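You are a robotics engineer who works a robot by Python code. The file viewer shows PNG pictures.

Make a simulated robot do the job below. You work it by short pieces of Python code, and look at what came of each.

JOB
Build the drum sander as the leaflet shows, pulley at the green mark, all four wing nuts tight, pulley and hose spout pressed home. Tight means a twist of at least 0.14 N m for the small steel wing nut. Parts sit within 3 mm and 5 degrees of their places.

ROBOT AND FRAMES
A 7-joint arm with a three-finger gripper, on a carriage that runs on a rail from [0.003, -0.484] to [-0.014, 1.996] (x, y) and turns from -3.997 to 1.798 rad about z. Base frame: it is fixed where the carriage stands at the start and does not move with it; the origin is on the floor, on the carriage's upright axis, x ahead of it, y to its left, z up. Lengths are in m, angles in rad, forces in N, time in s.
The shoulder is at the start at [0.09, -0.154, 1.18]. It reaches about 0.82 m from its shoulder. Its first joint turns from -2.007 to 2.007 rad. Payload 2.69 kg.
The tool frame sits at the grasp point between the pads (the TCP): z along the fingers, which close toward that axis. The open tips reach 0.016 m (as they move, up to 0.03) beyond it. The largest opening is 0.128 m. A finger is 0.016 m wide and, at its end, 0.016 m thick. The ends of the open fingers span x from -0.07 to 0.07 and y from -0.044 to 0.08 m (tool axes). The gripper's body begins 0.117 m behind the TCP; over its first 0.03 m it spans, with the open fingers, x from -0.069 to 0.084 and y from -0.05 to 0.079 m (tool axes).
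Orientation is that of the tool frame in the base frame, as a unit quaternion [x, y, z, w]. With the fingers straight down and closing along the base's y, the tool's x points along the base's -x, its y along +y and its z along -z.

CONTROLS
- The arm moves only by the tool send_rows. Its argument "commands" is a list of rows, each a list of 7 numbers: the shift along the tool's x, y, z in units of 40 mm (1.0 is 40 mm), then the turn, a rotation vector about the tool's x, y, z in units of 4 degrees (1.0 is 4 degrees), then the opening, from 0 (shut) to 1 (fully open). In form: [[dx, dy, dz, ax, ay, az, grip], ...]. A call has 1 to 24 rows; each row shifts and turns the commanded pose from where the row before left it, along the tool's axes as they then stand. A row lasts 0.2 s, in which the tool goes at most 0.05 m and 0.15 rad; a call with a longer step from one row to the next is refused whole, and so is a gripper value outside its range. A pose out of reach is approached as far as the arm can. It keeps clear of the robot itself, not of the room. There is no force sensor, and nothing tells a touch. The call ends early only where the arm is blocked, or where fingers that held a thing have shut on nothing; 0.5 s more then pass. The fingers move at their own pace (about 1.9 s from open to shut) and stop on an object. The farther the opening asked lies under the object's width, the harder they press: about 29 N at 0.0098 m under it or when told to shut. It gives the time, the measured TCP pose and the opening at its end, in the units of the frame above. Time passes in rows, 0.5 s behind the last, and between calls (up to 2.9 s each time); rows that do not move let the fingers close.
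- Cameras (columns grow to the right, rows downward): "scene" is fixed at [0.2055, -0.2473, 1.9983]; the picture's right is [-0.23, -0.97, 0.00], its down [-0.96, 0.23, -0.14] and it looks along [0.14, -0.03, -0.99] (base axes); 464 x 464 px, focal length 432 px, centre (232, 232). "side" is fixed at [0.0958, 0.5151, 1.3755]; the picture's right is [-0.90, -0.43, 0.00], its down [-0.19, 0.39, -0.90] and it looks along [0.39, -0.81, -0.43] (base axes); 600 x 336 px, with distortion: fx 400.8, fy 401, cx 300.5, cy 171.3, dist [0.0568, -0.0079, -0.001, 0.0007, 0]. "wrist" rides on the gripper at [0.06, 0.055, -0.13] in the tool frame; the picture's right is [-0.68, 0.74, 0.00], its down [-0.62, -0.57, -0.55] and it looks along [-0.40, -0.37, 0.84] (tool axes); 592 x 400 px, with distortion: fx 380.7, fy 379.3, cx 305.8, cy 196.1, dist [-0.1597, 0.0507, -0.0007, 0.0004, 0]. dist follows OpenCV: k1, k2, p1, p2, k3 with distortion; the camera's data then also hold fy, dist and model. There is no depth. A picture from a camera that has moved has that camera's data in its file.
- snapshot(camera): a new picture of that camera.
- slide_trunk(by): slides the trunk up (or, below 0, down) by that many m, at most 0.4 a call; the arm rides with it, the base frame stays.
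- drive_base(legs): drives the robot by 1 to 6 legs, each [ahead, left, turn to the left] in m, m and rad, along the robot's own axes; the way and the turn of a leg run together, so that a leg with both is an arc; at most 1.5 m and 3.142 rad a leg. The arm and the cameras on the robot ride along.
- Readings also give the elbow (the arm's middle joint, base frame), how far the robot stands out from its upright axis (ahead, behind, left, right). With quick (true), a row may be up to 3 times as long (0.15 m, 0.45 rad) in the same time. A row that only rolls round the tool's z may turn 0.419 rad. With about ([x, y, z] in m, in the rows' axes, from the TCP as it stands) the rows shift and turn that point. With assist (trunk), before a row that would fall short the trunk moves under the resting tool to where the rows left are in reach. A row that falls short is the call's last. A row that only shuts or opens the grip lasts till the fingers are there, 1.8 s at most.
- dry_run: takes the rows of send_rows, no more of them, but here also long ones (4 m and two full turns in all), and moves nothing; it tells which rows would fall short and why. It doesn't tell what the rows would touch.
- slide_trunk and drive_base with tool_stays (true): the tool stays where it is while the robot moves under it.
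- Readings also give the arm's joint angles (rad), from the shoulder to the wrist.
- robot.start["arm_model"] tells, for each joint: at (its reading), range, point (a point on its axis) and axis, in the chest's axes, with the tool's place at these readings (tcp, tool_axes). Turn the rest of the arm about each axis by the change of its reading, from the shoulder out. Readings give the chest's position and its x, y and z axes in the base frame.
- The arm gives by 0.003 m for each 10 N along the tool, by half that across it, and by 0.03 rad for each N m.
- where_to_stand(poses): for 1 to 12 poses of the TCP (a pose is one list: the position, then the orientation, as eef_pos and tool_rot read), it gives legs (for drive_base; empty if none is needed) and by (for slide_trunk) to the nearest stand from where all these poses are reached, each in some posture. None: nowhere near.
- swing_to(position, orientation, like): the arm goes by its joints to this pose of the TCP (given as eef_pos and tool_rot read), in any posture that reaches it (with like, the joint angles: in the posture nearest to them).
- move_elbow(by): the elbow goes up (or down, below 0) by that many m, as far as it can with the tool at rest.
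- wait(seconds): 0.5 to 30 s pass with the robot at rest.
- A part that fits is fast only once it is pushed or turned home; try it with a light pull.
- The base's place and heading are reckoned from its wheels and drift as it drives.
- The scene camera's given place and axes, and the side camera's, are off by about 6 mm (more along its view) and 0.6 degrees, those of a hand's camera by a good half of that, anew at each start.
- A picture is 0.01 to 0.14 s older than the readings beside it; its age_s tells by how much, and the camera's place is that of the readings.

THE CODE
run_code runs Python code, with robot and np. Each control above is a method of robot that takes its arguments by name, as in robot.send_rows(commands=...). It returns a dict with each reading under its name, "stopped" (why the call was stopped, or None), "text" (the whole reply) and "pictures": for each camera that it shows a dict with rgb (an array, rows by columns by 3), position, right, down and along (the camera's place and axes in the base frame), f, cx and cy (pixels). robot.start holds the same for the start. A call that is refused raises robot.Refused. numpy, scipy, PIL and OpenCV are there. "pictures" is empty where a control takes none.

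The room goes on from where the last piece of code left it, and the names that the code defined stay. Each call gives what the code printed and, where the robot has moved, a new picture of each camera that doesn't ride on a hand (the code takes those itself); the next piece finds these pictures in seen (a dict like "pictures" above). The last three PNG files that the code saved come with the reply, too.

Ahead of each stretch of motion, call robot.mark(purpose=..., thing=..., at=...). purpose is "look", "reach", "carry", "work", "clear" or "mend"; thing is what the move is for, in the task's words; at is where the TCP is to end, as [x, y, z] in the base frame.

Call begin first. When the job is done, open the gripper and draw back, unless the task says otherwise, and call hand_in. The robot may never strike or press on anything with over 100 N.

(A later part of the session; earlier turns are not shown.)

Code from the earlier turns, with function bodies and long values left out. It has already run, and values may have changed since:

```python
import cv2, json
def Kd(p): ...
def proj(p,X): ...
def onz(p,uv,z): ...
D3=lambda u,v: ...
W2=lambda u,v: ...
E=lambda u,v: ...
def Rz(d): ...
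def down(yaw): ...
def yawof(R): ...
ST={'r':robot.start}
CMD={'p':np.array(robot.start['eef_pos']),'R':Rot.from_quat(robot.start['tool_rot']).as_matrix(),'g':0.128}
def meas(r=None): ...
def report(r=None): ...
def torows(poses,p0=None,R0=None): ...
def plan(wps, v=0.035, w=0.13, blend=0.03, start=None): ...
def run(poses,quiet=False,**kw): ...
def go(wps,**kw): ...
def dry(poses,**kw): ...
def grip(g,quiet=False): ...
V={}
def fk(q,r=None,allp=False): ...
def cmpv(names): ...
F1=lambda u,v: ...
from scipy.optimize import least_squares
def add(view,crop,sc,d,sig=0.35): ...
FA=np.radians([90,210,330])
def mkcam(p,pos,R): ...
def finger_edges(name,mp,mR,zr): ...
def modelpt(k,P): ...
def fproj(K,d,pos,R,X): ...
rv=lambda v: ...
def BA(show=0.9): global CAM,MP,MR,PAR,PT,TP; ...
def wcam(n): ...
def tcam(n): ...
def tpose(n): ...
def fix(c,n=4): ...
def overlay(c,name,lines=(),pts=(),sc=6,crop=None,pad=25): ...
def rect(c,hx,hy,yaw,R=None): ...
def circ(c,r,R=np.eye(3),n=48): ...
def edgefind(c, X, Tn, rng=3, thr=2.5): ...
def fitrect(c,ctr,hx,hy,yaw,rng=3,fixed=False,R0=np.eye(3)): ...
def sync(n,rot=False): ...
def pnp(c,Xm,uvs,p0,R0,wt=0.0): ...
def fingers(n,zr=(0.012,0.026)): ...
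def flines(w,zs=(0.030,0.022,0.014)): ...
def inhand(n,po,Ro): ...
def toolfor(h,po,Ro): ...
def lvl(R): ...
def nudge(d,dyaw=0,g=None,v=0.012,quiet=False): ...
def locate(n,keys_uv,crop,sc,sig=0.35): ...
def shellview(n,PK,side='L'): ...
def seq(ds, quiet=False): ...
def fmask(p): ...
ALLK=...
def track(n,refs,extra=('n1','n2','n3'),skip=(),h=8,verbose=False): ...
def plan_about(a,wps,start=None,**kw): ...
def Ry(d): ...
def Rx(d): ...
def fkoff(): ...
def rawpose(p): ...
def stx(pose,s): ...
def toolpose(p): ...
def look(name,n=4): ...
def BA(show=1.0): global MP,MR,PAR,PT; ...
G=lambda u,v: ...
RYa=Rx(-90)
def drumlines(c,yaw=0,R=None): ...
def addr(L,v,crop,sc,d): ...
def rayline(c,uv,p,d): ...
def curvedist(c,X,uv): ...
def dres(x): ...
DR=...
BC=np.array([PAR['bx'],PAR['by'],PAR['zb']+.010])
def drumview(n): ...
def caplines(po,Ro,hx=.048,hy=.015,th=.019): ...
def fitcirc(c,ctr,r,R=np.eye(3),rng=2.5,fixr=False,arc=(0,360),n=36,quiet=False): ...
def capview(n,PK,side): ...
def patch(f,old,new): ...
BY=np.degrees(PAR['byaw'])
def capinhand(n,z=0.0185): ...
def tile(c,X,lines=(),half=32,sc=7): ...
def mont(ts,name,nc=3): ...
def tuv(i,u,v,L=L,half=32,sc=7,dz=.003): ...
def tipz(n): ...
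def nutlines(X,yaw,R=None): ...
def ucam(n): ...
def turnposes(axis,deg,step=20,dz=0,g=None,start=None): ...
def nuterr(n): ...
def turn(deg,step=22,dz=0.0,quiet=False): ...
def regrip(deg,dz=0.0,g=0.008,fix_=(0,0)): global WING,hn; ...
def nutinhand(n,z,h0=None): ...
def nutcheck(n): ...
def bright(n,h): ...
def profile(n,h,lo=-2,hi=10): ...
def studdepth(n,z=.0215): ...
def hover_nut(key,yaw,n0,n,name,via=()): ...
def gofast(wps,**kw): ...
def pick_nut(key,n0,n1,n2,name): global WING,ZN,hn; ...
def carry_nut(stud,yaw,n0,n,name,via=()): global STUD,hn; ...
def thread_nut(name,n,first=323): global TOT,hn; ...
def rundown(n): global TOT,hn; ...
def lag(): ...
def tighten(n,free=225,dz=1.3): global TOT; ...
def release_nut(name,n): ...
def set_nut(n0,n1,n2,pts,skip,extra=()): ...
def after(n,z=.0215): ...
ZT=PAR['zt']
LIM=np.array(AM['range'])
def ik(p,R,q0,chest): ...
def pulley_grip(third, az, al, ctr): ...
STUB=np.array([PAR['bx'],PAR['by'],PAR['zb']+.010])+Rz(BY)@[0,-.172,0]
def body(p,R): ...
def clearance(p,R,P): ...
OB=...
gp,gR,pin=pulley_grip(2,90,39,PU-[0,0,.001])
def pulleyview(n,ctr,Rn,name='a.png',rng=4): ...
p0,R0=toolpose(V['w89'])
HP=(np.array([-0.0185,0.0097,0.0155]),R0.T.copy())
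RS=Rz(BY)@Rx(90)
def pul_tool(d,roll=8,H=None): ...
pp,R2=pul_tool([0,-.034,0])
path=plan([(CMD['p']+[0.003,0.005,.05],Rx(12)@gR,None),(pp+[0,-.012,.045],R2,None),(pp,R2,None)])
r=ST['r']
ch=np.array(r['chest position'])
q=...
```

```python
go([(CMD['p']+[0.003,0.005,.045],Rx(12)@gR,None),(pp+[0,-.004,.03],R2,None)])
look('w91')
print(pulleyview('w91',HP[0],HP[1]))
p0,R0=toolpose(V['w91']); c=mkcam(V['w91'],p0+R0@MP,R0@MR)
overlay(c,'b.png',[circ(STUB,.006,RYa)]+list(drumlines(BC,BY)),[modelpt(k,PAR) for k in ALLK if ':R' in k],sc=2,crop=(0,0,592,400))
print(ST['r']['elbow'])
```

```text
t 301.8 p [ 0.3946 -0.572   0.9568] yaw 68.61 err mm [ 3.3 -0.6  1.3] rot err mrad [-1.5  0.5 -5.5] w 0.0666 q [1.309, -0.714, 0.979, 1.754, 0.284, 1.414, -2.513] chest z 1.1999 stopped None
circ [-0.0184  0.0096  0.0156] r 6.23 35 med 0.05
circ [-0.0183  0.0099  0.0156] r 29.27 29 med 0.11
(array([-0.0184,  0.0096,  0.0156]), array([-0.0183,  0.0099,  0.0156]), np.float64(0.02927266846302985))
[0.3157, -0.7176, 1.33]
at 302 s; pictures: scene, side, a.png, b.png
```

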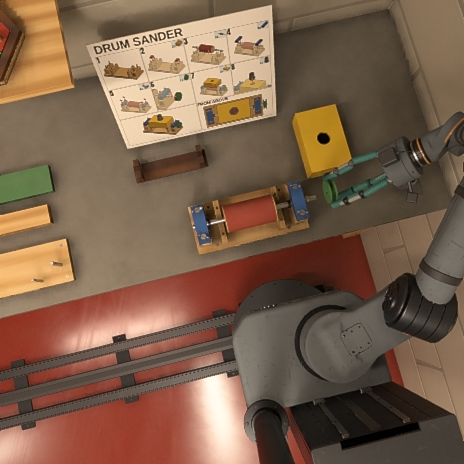

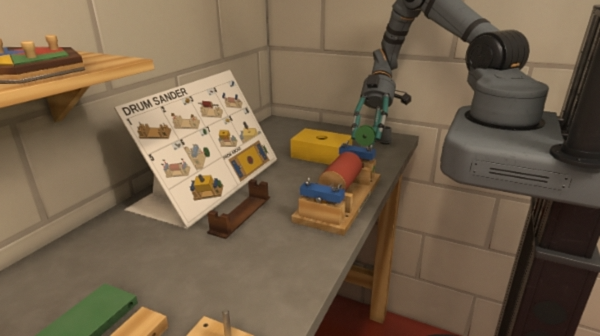

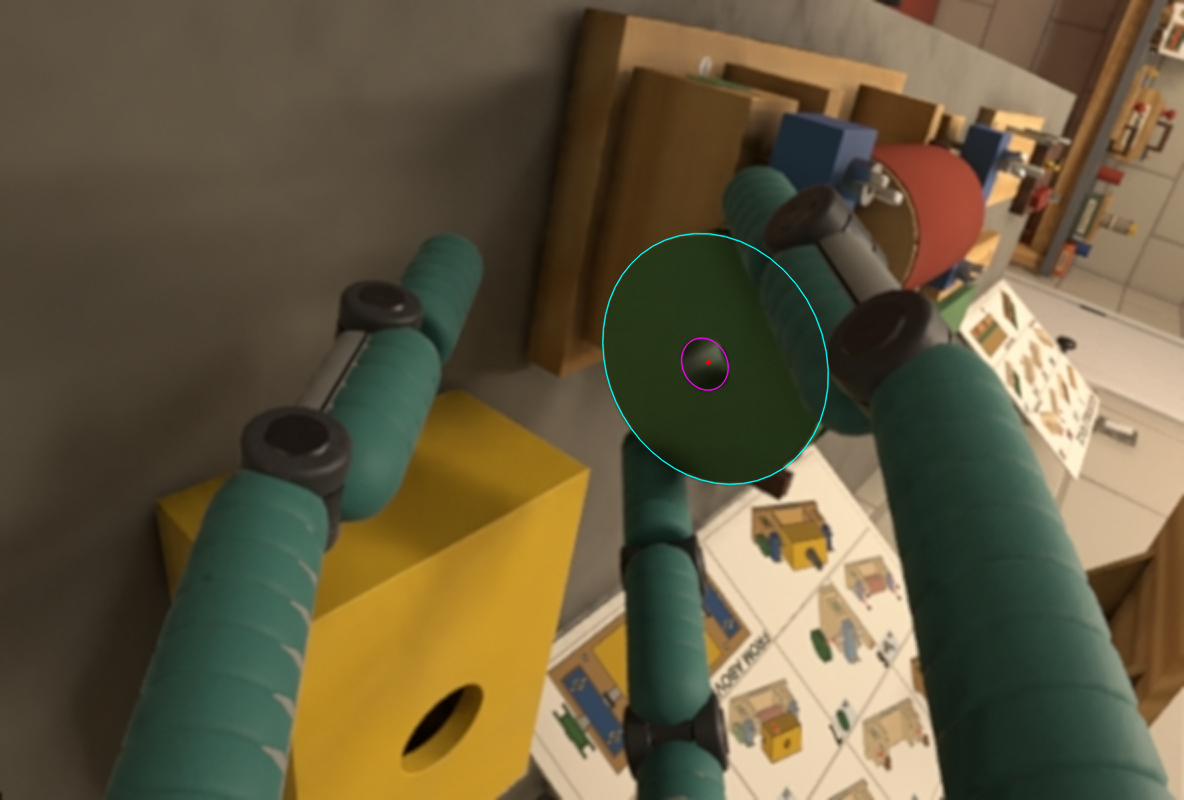

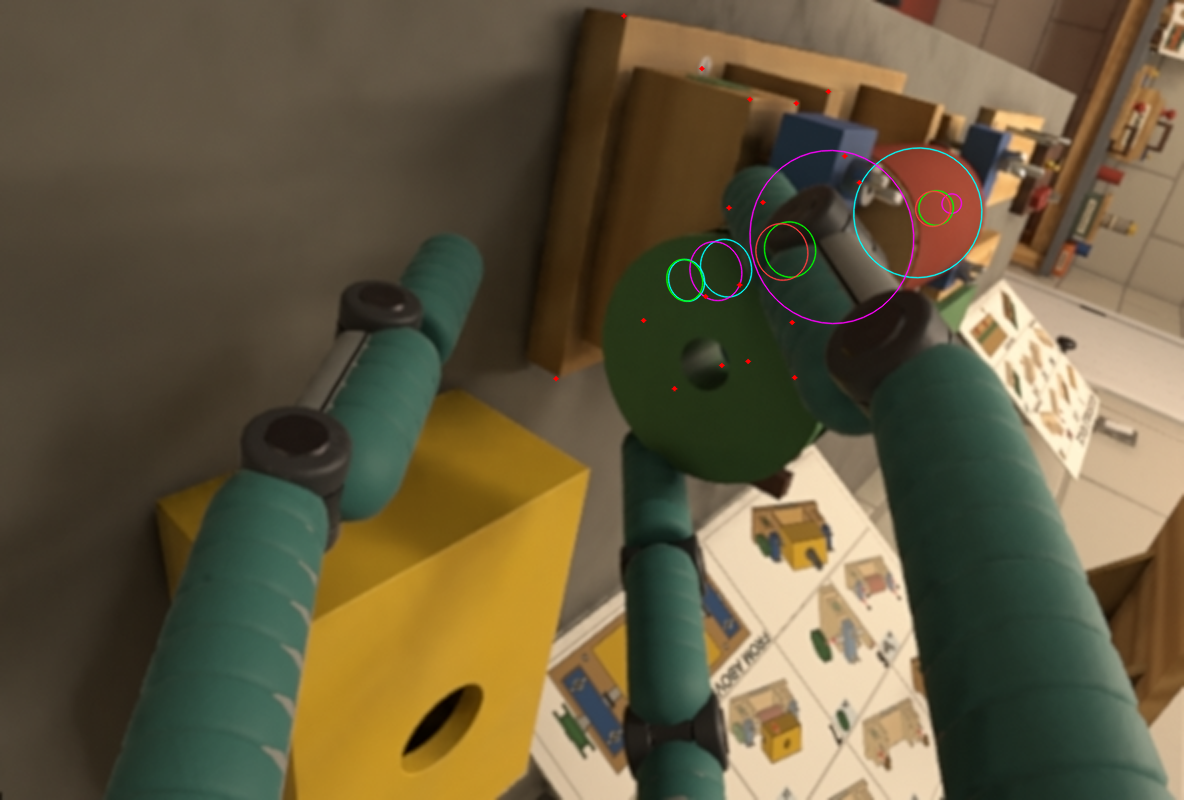

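```python
print(ALLK)
for k in ALLK: print(k,modelpt(k,PAR).round(4),end='; ')
ks=['pl:Rn','pl:Rf','bk:Rno','bk:Rni','wl:Rno','pl:Ln']
mont([tile(c,modelpt(k,PAR),[circ(modelpt(k,PAR),.0003)],half=20,sc=10) for k in ks],'a.png')
```

```text
['pk:Lni', 'pk:Lno', 'pk:Lfi', 'pk:Lfo', 'pk:Rni', 'pk:Rno', 'pk:Rfi', 'pk:Rfo', 'bk:Lni', 'bk:Lno', 'bk:Lfi', 'bk:Lfo', 'bk:Rni', 'bk:Rno', 'bk:Rfi', 'bk:Rfo', 'st:Ln', 'st:Lf', 'st:Rn', 'st:Rf', 'pl:Ln', 'pl:Lf', 'pl:Rn', 'pl:Rf', 'dt:Ln', 'dt:Lf', 'dt:Rn', 'dt:Rf', 'sc:Ln', 'sc:Lf', 'sc:Rn', 'sc:Rf', 'wl:Lno', 'wl:Lfo', 'wl:Rno', 'wl:Rfo']
pk:Lni [ 0.3758 -0.2235  0.9218]; pk:Lno [ 0.3756 -0.1991  0.9218]; pk:Lfi [ 0.4067 -0.2233  0.9218]; pk:Lfo [ 0.4066 -0.199   0.9218]; pk:Rni [ 0.3769 -0.4491  0.9218]; pk:Rno [ 0.377  -0.4735  0.9218]; pk:Rfi [ 0.4079 -0.449   0.9218]; pk:Rfo [ 0.408  -0.4733  0.9218]; bk:Lni [ 0.3415 -0.2284  0.9218]; bk:Lno [ 0.3413 -0.1946  0.9218]; bk:Lfi [ 0.441  -0.2279  0.9218]; bk:Lfo [ 0.4409 -0.194   0.9218]; bk:Rni [ 0.3426 -0.4445  0.9218]; bk:Rno [ 0.3428 -0.4784  0.9218]; bk:Rfi [ 0.4421 -0.444   0.9218]; bk:Rfo [ 0.4423 -0.4779  0.9218]; st:Ln [ 0.3572 -0.2114  0.9562]; st:Lf [ 0.4251 -0.2111  0.9562]; st:Rn [ 0.3585 -0.4614  0.9562]; st:Rf [ 0.4264 -0.461   0.9562]; pl:Ln [ 0.3261 -0.1866  0.8762]; pl:Lf [ 0.456  -0.1859  0.8762]; pl:Rn [ 0.3276 -0.4865  0.8762]; pl:Rf [ 0.4576 -0.4858  0.8762]; dt:Ln [ 0.3573 -0.2604  0.9322]; dt:Lf [ 0.4255 -0.26    0.9322]; dt:Rn [ 0.3581 -0.4124  0.9322]; dt:Rf [ 0.4263 -0.4121  0.9322]; sc:Ln [ 0.3394 -0.2394  0.8767]; sc:Lf [ 0.4433 -0.2388  0.8767]; sc:Rn [ 0.3404 -0.4336  0.8767]; sc:Rf [ 0.4442 -0.4331  0.8767]; wl:Lno [ 0.3365 -0.2535  0.9217]; wl:Lfo [ 0.4463 -0.253   0.9217]; wl:Rno [ 0.3374 -0.4195  0.9217]; wl:Rfo [ 0.4471 -0.4189  0.9217];
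at 302 s; pictures: a.png
```

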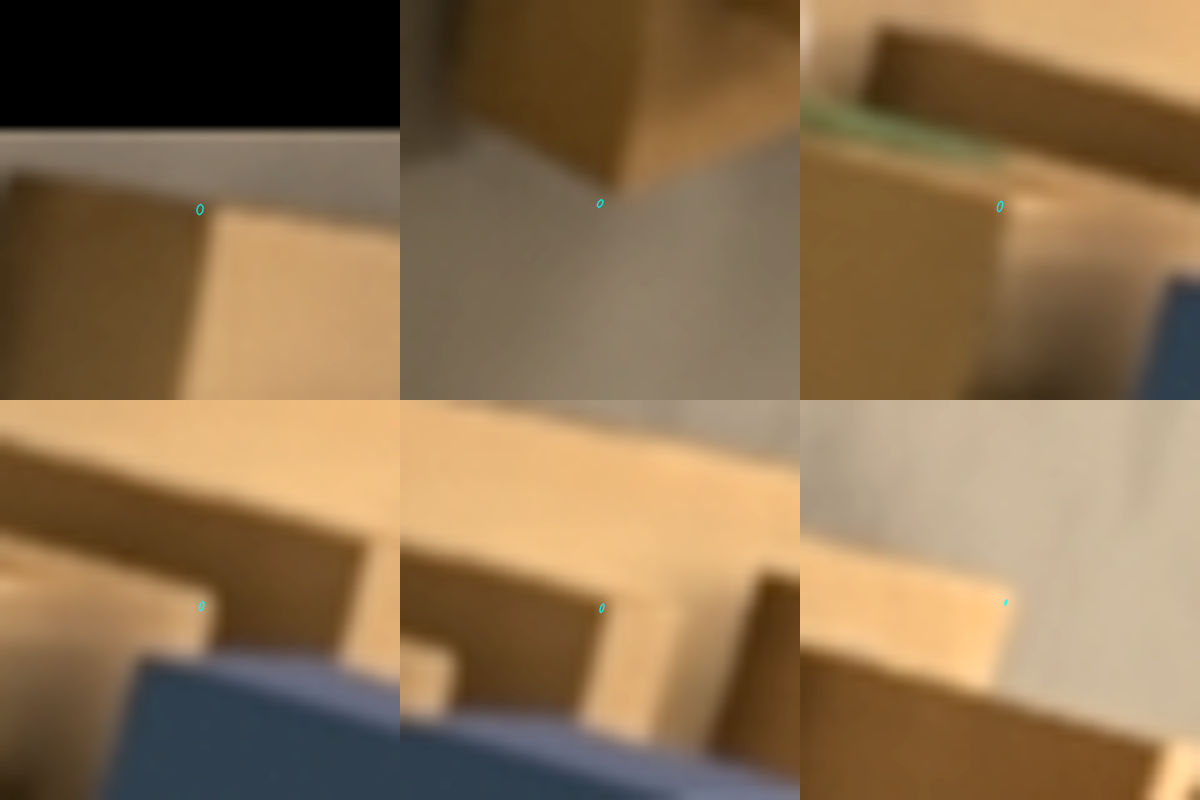

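```python
def M(k,z=None):
    p=modelpt(k,PAR).copy()
    if z is not None: p[2]=z
    return p
ZPL=M('pl:Rn')[2]
SEG=[(M('pl:Rn'),M('pl:Rf'),24),(M('pl:Rn'),M('pl:Ln'),14),(M('pl:Rn'),M('pl:Rn',ZT),4),(M('pl:Rf'),M('pl:Rf',ZT),5),(M('pl:Rf'),M('pl:Rf')+[0,.03,0],6),
     (M('bk:Rno'),M('bk:Rfo'),20),(M('bk:Rno'),M('bk:Rno',ZPL),8),(M('bk:Rno',ZPL),M('bk:Rno',ZPL)+[.03,0,0],6),(M('wl:Rno'),M('wl:Rno',ZPL),6),(M('wl:Rno'),M('wl:Rno')+[.008,0,0],3),(M('pl:Ln'),M('pl:Ln')+[.012,0,0],3)]
def elocate(n,segs,masks=(),circles=(),name='b.png',crop=None):
    p0,R0=toolpose(V[n]);K,d=Kd(V[n]);x=np.zeros(6)
    m=fmask(V[n])
    for ml in masks: cv2.fillConvexPoly(m,cv2.convexHull(proj(tcam(n),ml).astype(np.int32)),1)
    m=cv2.dilate(m,np.ones((5,5),np.uint8))
    S=[(a+(b-a)*t,(b-a)/np.linalg.norm(b-a)) for a,b,k in segs for t in np.linspace(0,1,k+2)[1:-1]]
    for cc,r_,Rr,a0,a1,k in circles: S+=[(cc+Rr@[r_*np.cos(a),r_*np.sin(a),0],Rr@[-np.sin(a),np.cos(a),0]) for a in np.radians(np.linspace(a0,a1,k))]
    for it in range(2):
        R=rv(x[3:])@R0;c=mkcam(V[n],p0+x[:3]+R@MP,R@MR);X=[];U=[];N=[]
        for P,T in S:
            u=proj(c,P);ui=u.round().astype(int)
            if not(4<ui[0]<587 and 4<ui[1]<395) or m[ui[1],ui[0]]: continue
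            e=edgefind(c,P,T,3.5 if it==0 else 1.8)
            if e is None: continue
            t=proj(c,P+1e-4*T)-u;t/=np.linalg.norm(t);X.append(P);U.append(e);N.append([-t[1],t[0]])
        X,U,N=map(np.array,(X,U,N))
        def f_(x):
            R=rv(x[3:])@R0; return np.r_[((fproj(K,d,p0+x[:3]+R@MP,R@MR,X)-U)*N).sum(1)/.5,x[:3]/.0007,x[3:]/.002]
        so=least_squares(f_,x,x_scale=.001,loss='soft_l1');x=so.x
    R=rv(x[3:])@R0;TP[n]=(p0+x[:3],R);CAM[n]=mkcam(V[n],TP[n][0]+R@MP,R@MR)
    print('elocate',n,len(X),'corr',(1000*x).round(1),'med px %.2f'%np.median(np.abs(so.fun[:-6]*.5)))
    if name: overlay(CAM[n],name,[np.array([a,b]) for a,b,k in segs],list(X),sc=4,crop=crop)
def pulmask(H): return np.vstack([circ(H[0]+H[1]@[0,0,z],.030,H[1]) for z in (0,-.018)])
def pulerr(n,H=None):
    H=H or HP; p,R=tpose(n); ax=R@H[1][:,2]; o=p+R@H[0]; i=o-.0175*ax
    e=Rz(BY).T@(i-STUB); print('inner face centre - stub end mm',(1000*e).round(2),'outer',(1000*Rz(BY).T@(o-STUB)).round(2),'axis',(Rz(BY).T@ax).round(4)); return e
elocate('w91',SEG,[pulmask(HP)],name=None); pulerr('w91')
sync('w91')
pt,_=pul_tool([0,-.0235,0])
go([(pt+[0,-.005,.002],R2,None),(pt,R2,None)],v=0.012,blend=.008)
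look('w92'); elocate('w92',SEG,[pulmask(HP)]); pulerr('w92')
print(pulleyview('w92',HP[0],HP[1]))
```

```text
elocate w91 79 corr [ 0.2 -1.5 -0.6 -0.4  1.4 -3.6] med px 0.29
inner face centre - stub end mm [  2.34 -23.86  30.67] outer [  2.23 -41.36  30.68] axis [-0.0063 -1.      0.0003]
t 303.1 p [ 0.3899 -0.5546  0.9263] yaw 68.65 err mm [-1.3  2.3  0.8] rot err mrad [-1.7 -4.4 -5.8] w 0.0666 q [1.304, -0.744, 1.047, 1.791, 0.384, 1.304, -2.539] chest z 1.1999 stopped None
elocate w92 66 corr [ 1.  -0.6 -0.9  0.8 -0.6 -1.2] med px 0.28
b.png crop (250, 0, 497, 250) sc 4
inner face centre - stub end mm [-0.67 -5.02 -0.02] outer [ -0.76 -22.52  -0.01] axis [-0.0052 -1.      0.0004]
circ [-0.0184  0.0096  0.0156] r 6.25 34 med 0.04
circ [-0.0184  0.0099  0.0155] r 29.36 30 med 0.16
(array([-0.0184,  0.0096,  0.0156]), array([-0.0184,  0.0099,  0.0155]), np.float64(0.02936227302507068))
at 303 s; pictures: scene, side, b.png, a.png
```

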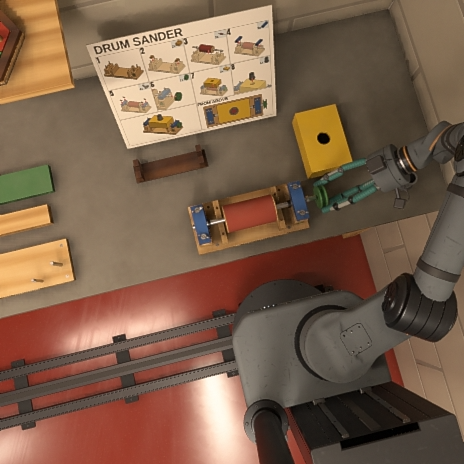

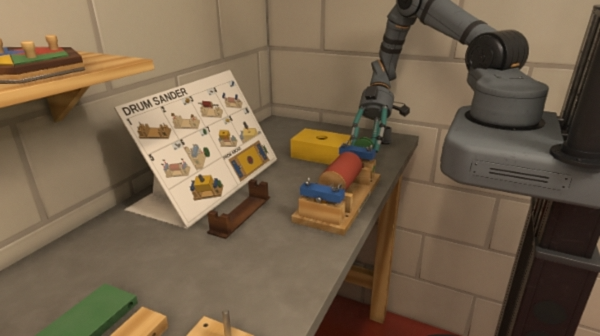

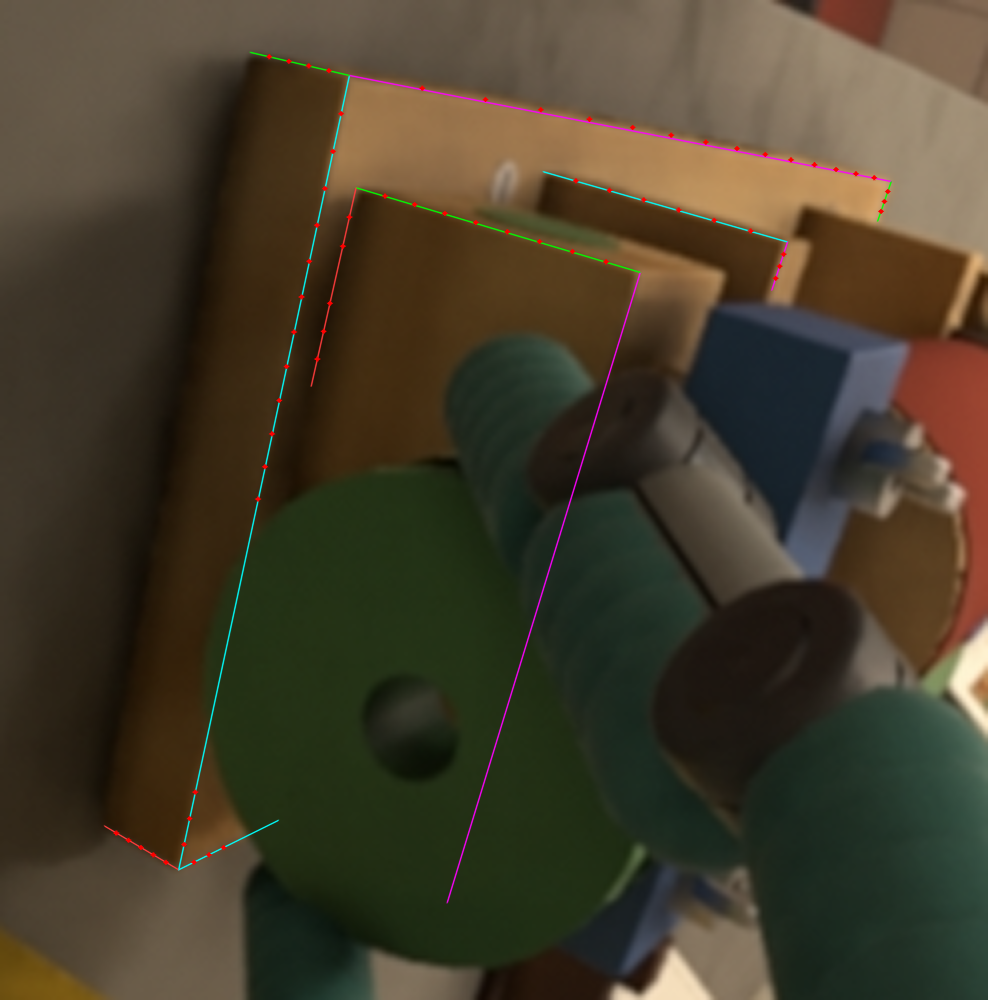

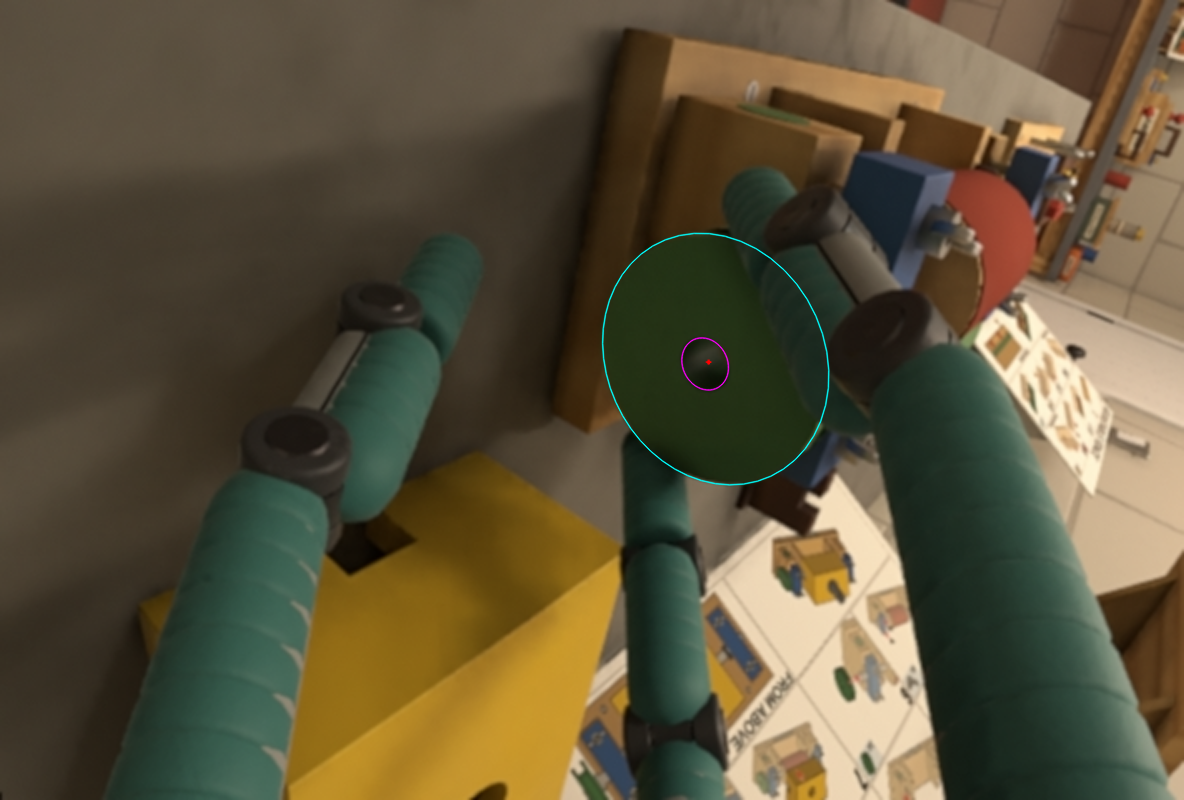

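```python
SC0=fix('scene',6); SD0=fix('side',6)
robot.mark(purpose='work',thing='pulley',at=pul_tool([0,0,0])[0].tolist())
seq([(0.5,2,0),(0.3,1.7,0)])
look('w93'); elocate('w93',SEG,[pulmask(HP)],name=None); pulerr('w93')
def pullines(n,H=None):
    H=H or HP; p,R=tpose(n); return [circ(p+R@(H[0]+H[1]@[0,0,z]),.0292,R@H[1]) for z in (0,-.0175)]
sc=fix('scene',6)
mont([tile(sc,STUB,[],half=26,sc=11),tile(sc,STUB,pullines('w93')+drumlines(BC,BY),half=26,sc=11)],'a.png',2)
print(DR)
```

```text
t 303.8 p [ 0.3928 -0.5498  0.9274] yaw 68.65 err mm [0.8 3.4 1.9] rot err mrad [-1.7 -4.4 -5.8] w 0.0666 q [1.3, -0.75, 1.045, 1.799, 0.398, 1.293, -2.538] chest z 1.1999 stopped None
elocate w93 66 corr [ 0.2 -0.9 -1.3  1.6 -0.7 -1.5] med px 0.27
inner face centre - stub end mm [ 0.48 -0.98 -0.31] outer [  0.39 -18.48  -0.29] axis [-0.0054 -1.      0.0007]
[(0.146, 0.006), (0.107, 0.01), (0.1, 0.01), (0.0635, 0.0345), (-0.0635, 0.0345), (-0.1, 0.01), (-0.107, 0.01), (-0.1478, 0.009), (-0.1542, 0.009), (-0.172, 0.006)]
at 304 s; pictures: scene, side, a.png
```

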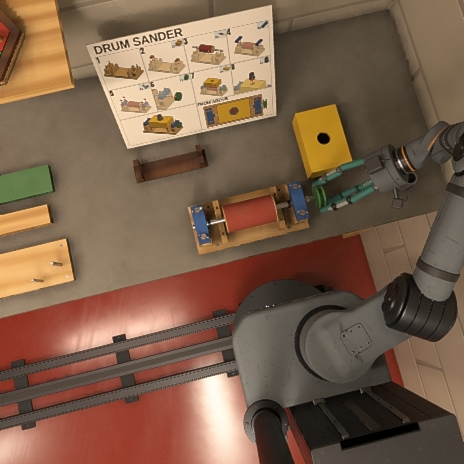

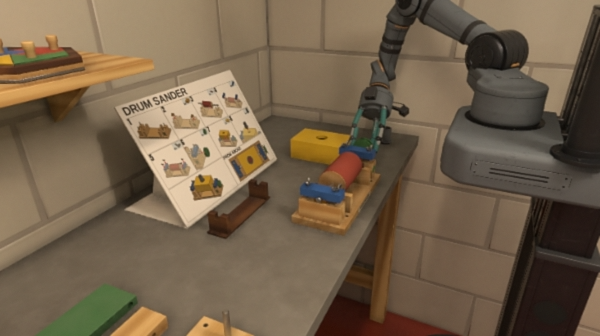

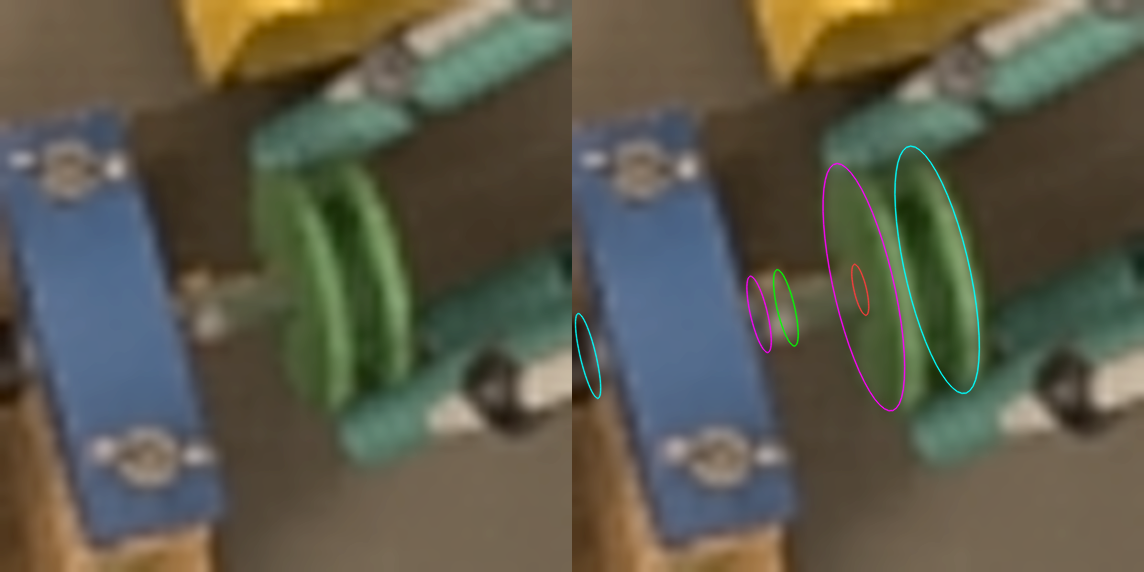

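```python
seq([(-0.5,1.0,0),(-0.2,2,-0.1),(0,2,0)])
look('w94'); elocate('w94',SEG,[pulmask(HP)],name=None); pulerr('w94')
print(pulleyview('w94',HP[0],HP[1],name='b.png'))
sc=fix('scene',6)
mont([tile(sc,STUB,[],half=26,sc=11),tile(sc,STUB,pullines('w94')+drumlines(BC,BY),half=26,sc=11)],'a.png',2)
```

```text
t 304.7 p [ 0.3922 -0.5448  0.9265] yaw 68.78 err mm [0.9 3.4 1.1] rot err mrad [-1.  -0.7 -3. ] w 0.0666 q [1.299, -0.759, 1.044, 1.812, 0.414, 1.285, -2.539] chest z 1.1999 stopped None
elocate w94 67 corr [ 0.4 -1.7 -1.  -0.4 -2.3 -1.9] med px 0.28
inner face centre - stub end mm [ 0.43  3.3  -0.46] outer [  0.35 -14.2   -0.45] axis [-0.0048 -1.      0.0003]
circ [-0.0184  0.0096  0.0156] r 6.18 36 med 0.05
circ [-0.0183  0.0099  0.0155] r 29.39 29 med 0.12
(array([-0.0184,  0.0096,  0.0156]), array([-0.0183,  0.0099,  0.0155]), np.float64(0.02938508319118229))
at 305 s; pictures: scene, side, b.png, a.png
```

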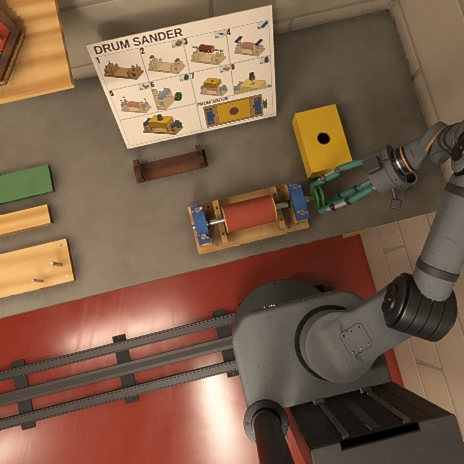

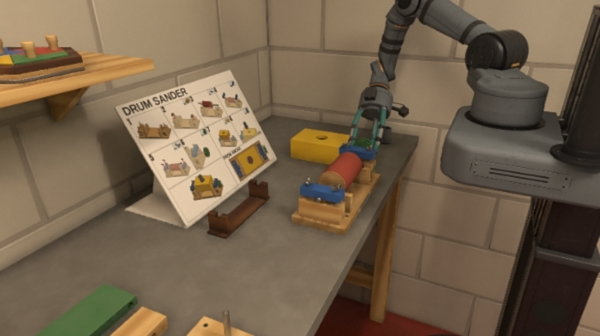

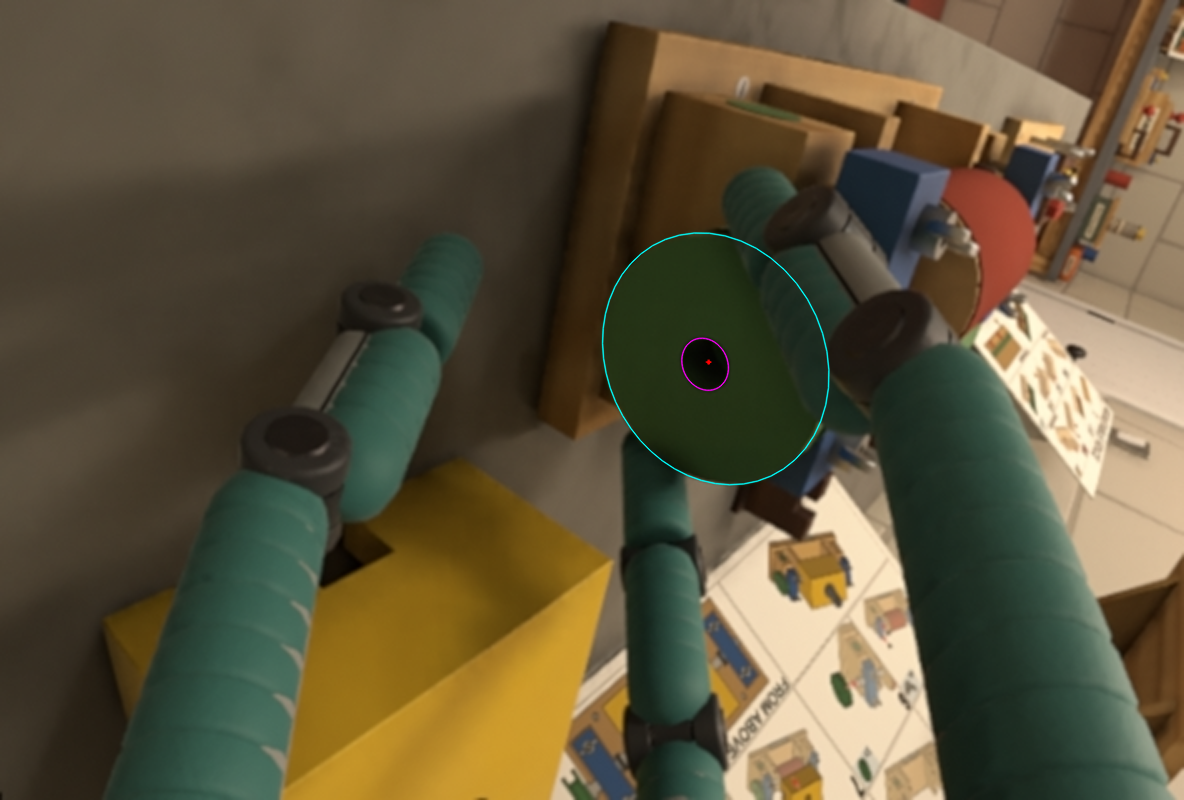

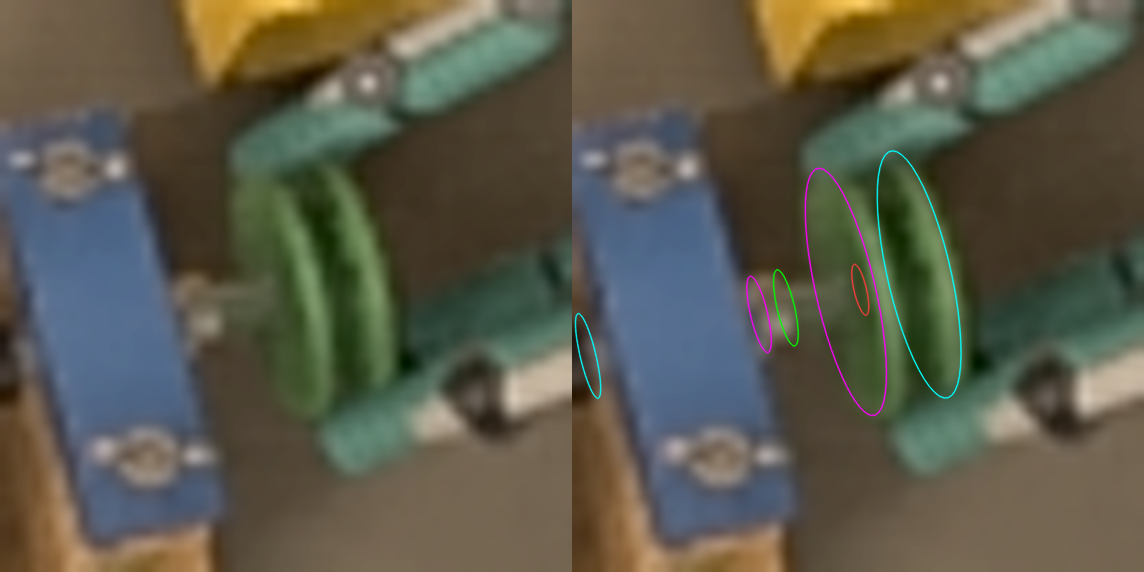

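```python
def drumshift():
    sc=fix('scene',8); o=[]
    for y in (0.0635,-0.0635):
        X=np.array(BC)+Rz(BY)@[0,y,0.02]; u=proj(sc,X).round().astype(int)
        a=SC0['rgb'][u[1]-7:u[1]+8,u[0]-4:u[0]+5].astype(np.float32); b=sc['rgb'][u[1]-10:u[1]+11,u[0]-7:u[0]+8].astype(np.float32)
        up=lambda a:cv2.resize(a,None,fx=10,fy=10,interpolation=cv2.INTER_CUBIC)
        s=cv2.matchTemplate(up(b),up(a),cv2.TM_CCOEFF_NORMED); j,i=np.unravel_index(s.argmax(),s.shape)
        o.append(round(1000*(onz(sc,tuple(u+np.array([i,j])/10-3),X[2])-onz(sc,tuple(u*1.0),X[2]))[1],1))
    print('drum shift y mm',o); return sc
def pulcheck(n):
    look(n); elocate(n,SEG,[pulmask(HP)],name=None); pulerr(n)
    pulleyview(n,HP[0],HP[1],name='b.png'); sc=drumshift()
    mont([tile(sc,STUB,[],half=26,sc=11),tile(sc,STUB,pullines(n)+drumlines(BC,BY),half=26,sc=11)],'a.png',2)
seq([(0,2.5,0),(0,3.5,0),(-.1,3.5,0),(0,3,0),(0,2,0)])
pulcheck('w95')
```

```text
t 305.9 p [ 0.3913 -0.5309  0.9258] yaw 68.87 err mm [0.1 2.8 0.4] rot err mrad [ 0.4 -4.6 -3.1] w 0.0666 q [1.293, -0.785, 1.031, 1.854, 0.464, 1.25, -2.546] chest z 1.1999 stopped None
elocate w95 73 corr [ 0.4 -1.8 -0.8 -1.5 -0.3 -3.2] med px 0.29
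inner face centre - stub end mm [ 0.39 17.16 -0.47] outer [ 0.28 -0.34 -0.44] axis [-0.0062 -1.      0.0012]
circ [-0.0182  0.0091  0.0159] r 4.96 36 med 0.00
circ [-0.0183  0.0098  0.0156] r 29.36 28 med 0.13
drum shift y mm [np.float64(0.8), np.float64(1.0)]
at 306 s; pictures: scene, side, b.png, a.png
```

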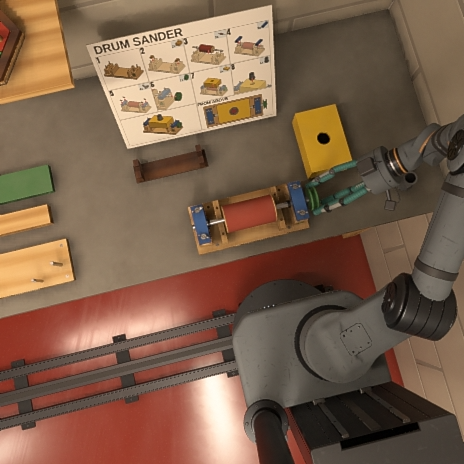

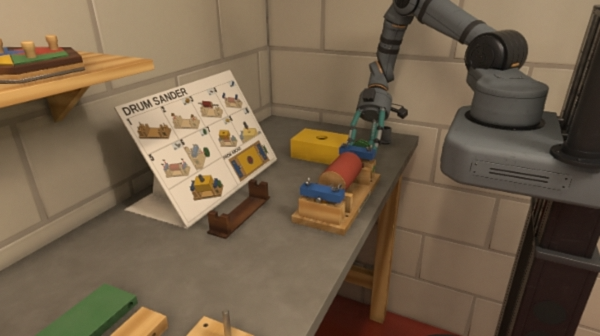

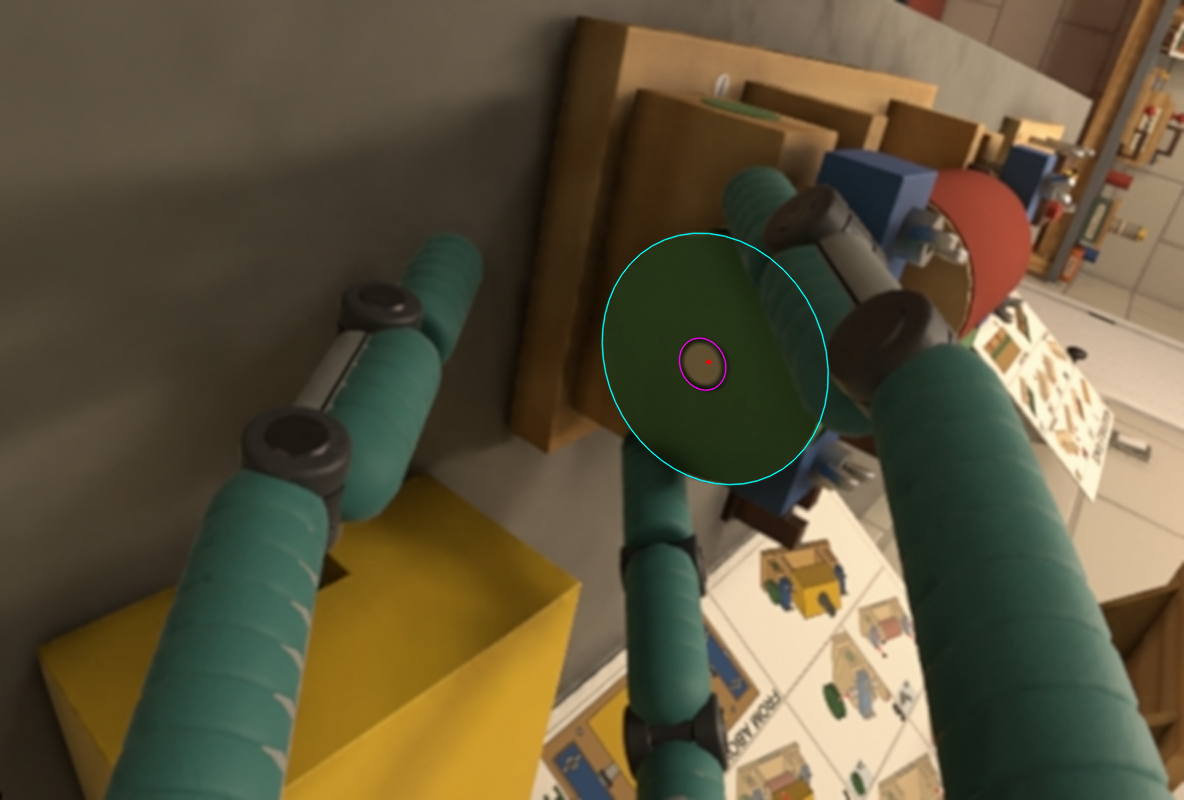

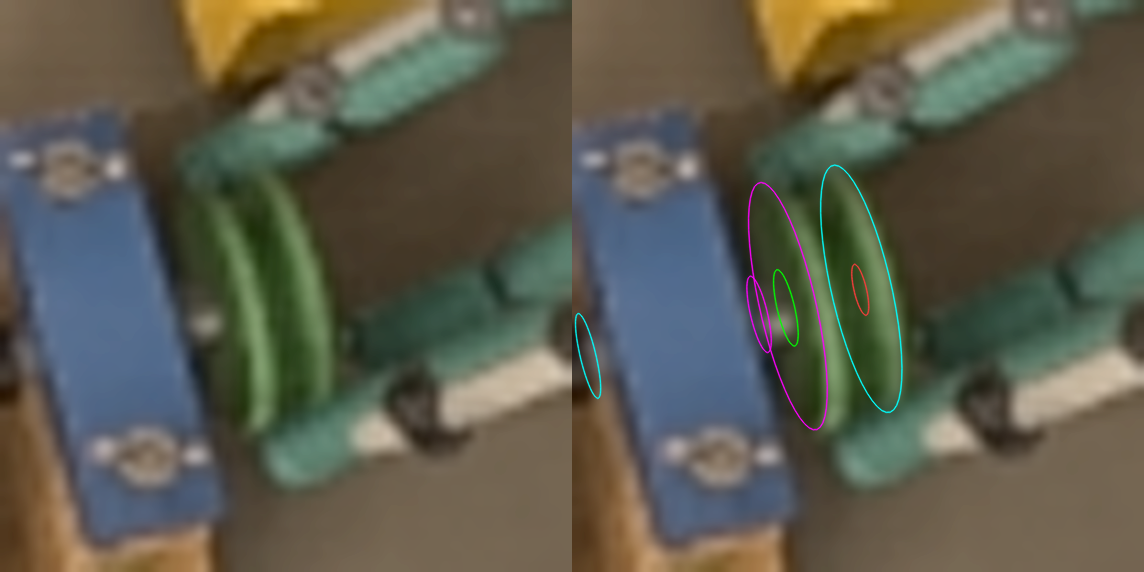

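```python
HP=(np.array([-0.01840,0.0096,0.0156]),HP[1])
def stubdepth(n):
    c=tcam(n); a,r_=fitcirc(c,HP[0],0.005,HP[1],rng=2,quiet=True)
    o=c['position']; v=(a-o)/np.linalg.norm(a-o); ax=HP[1][:,2]
    s=np.linalg.lstsq(np.c_[v,-ax],BORE-o,rcond=None)[0]; res=o+s[0]*v-BORE-s[1]*ax
    print(n,'stub end stands out by %.2f mm, across %.2f, r %.2f'%(1000*s[1],1000*np.linalg.norm(res),1000*r_))
BORE=np.mean([fitcirc(tcam(n),HP[0],0.0062,HP[1],rng=2,quiet=True)[0] for n in('w92','w93','w94')],0); print(BORE*1000)
stubdepth('w95')
def br(c,k=2.5):
    c=dict(c); c['rgb']=np.clip(c['rgb'].astype(float)*k,0,255).astype(np.uint8); return c
mont([tile(br(tcam(n)),BORE,[circ(BORE,.0062,HP[1])] if i else [],half=20,sc=12) for i in(0,1) for n in('w94','w95')],'a.png',2)
```

```text
[-18.4131   9.613   15.5856]
w95 stub end stands out by 0.90 mm, across 0.25, r 4.96
at 306 s; pictures: a.png
```

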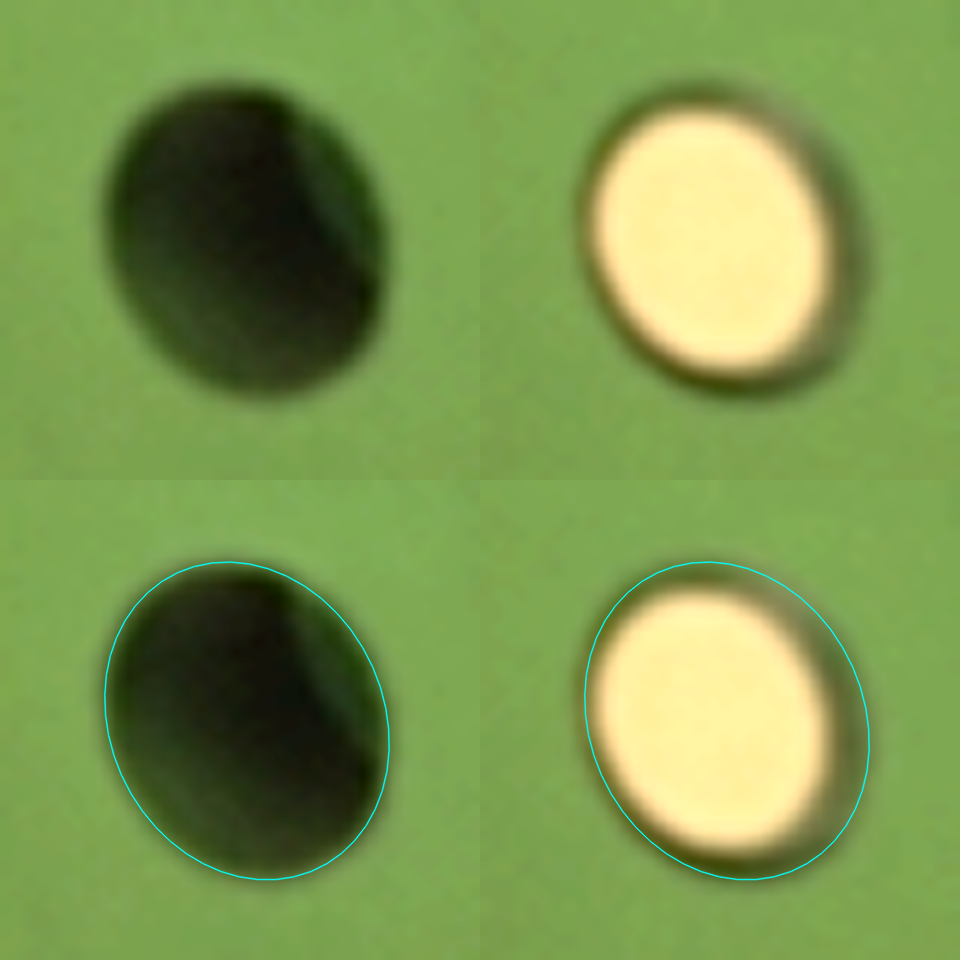

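```python
seq([(0,1.5,0),(0,1.5,0)])
pulcheck('w96'); stubdepth('w96')
mont([tile(br(tcam(n)),BORE,[circ(BORE,.0062,HP[1])] if i else [],half=20,sc=12) for i in(0,1) for n in('w95','w96')],'c.png',2)
```

```text
t 306.6 p [ 0.3927 -0.5312  0.9258] yaw 68.65 err mm [ 1.5 -0.5  0.4] rot err mrad [-1.7 -4.4 -5.8] w 0.0666 q [1.295, -0.791, 1.03, 1.861, 0.473, 1.244, -2.548] chest z 1.1999 stopped None
elocate w96 77 corr [ 0.2 -1.3 -0.7 -0.5 -0.1 -2.4] med px 0.30
inner face centre - stub end mm [ 0.1  17.96 -0.55] outer [-0.02  0.46 -0.54] axis [-0.0071 -1.      0.0007]
circ [-0.0184  0.0085  0.0161] r 4.94 36 med 0.04
circ [-0.0183  0.0099  0.0156] r 29.41 29 med 0.10
drum shift y mm [np.float64(1.0), np.float64(1.0)]
w96 stub end stands out by 1.72 mm, across 0.09, r 4.95
at 307 s; pictures: scene, side, b.png, a.png, c.png
```

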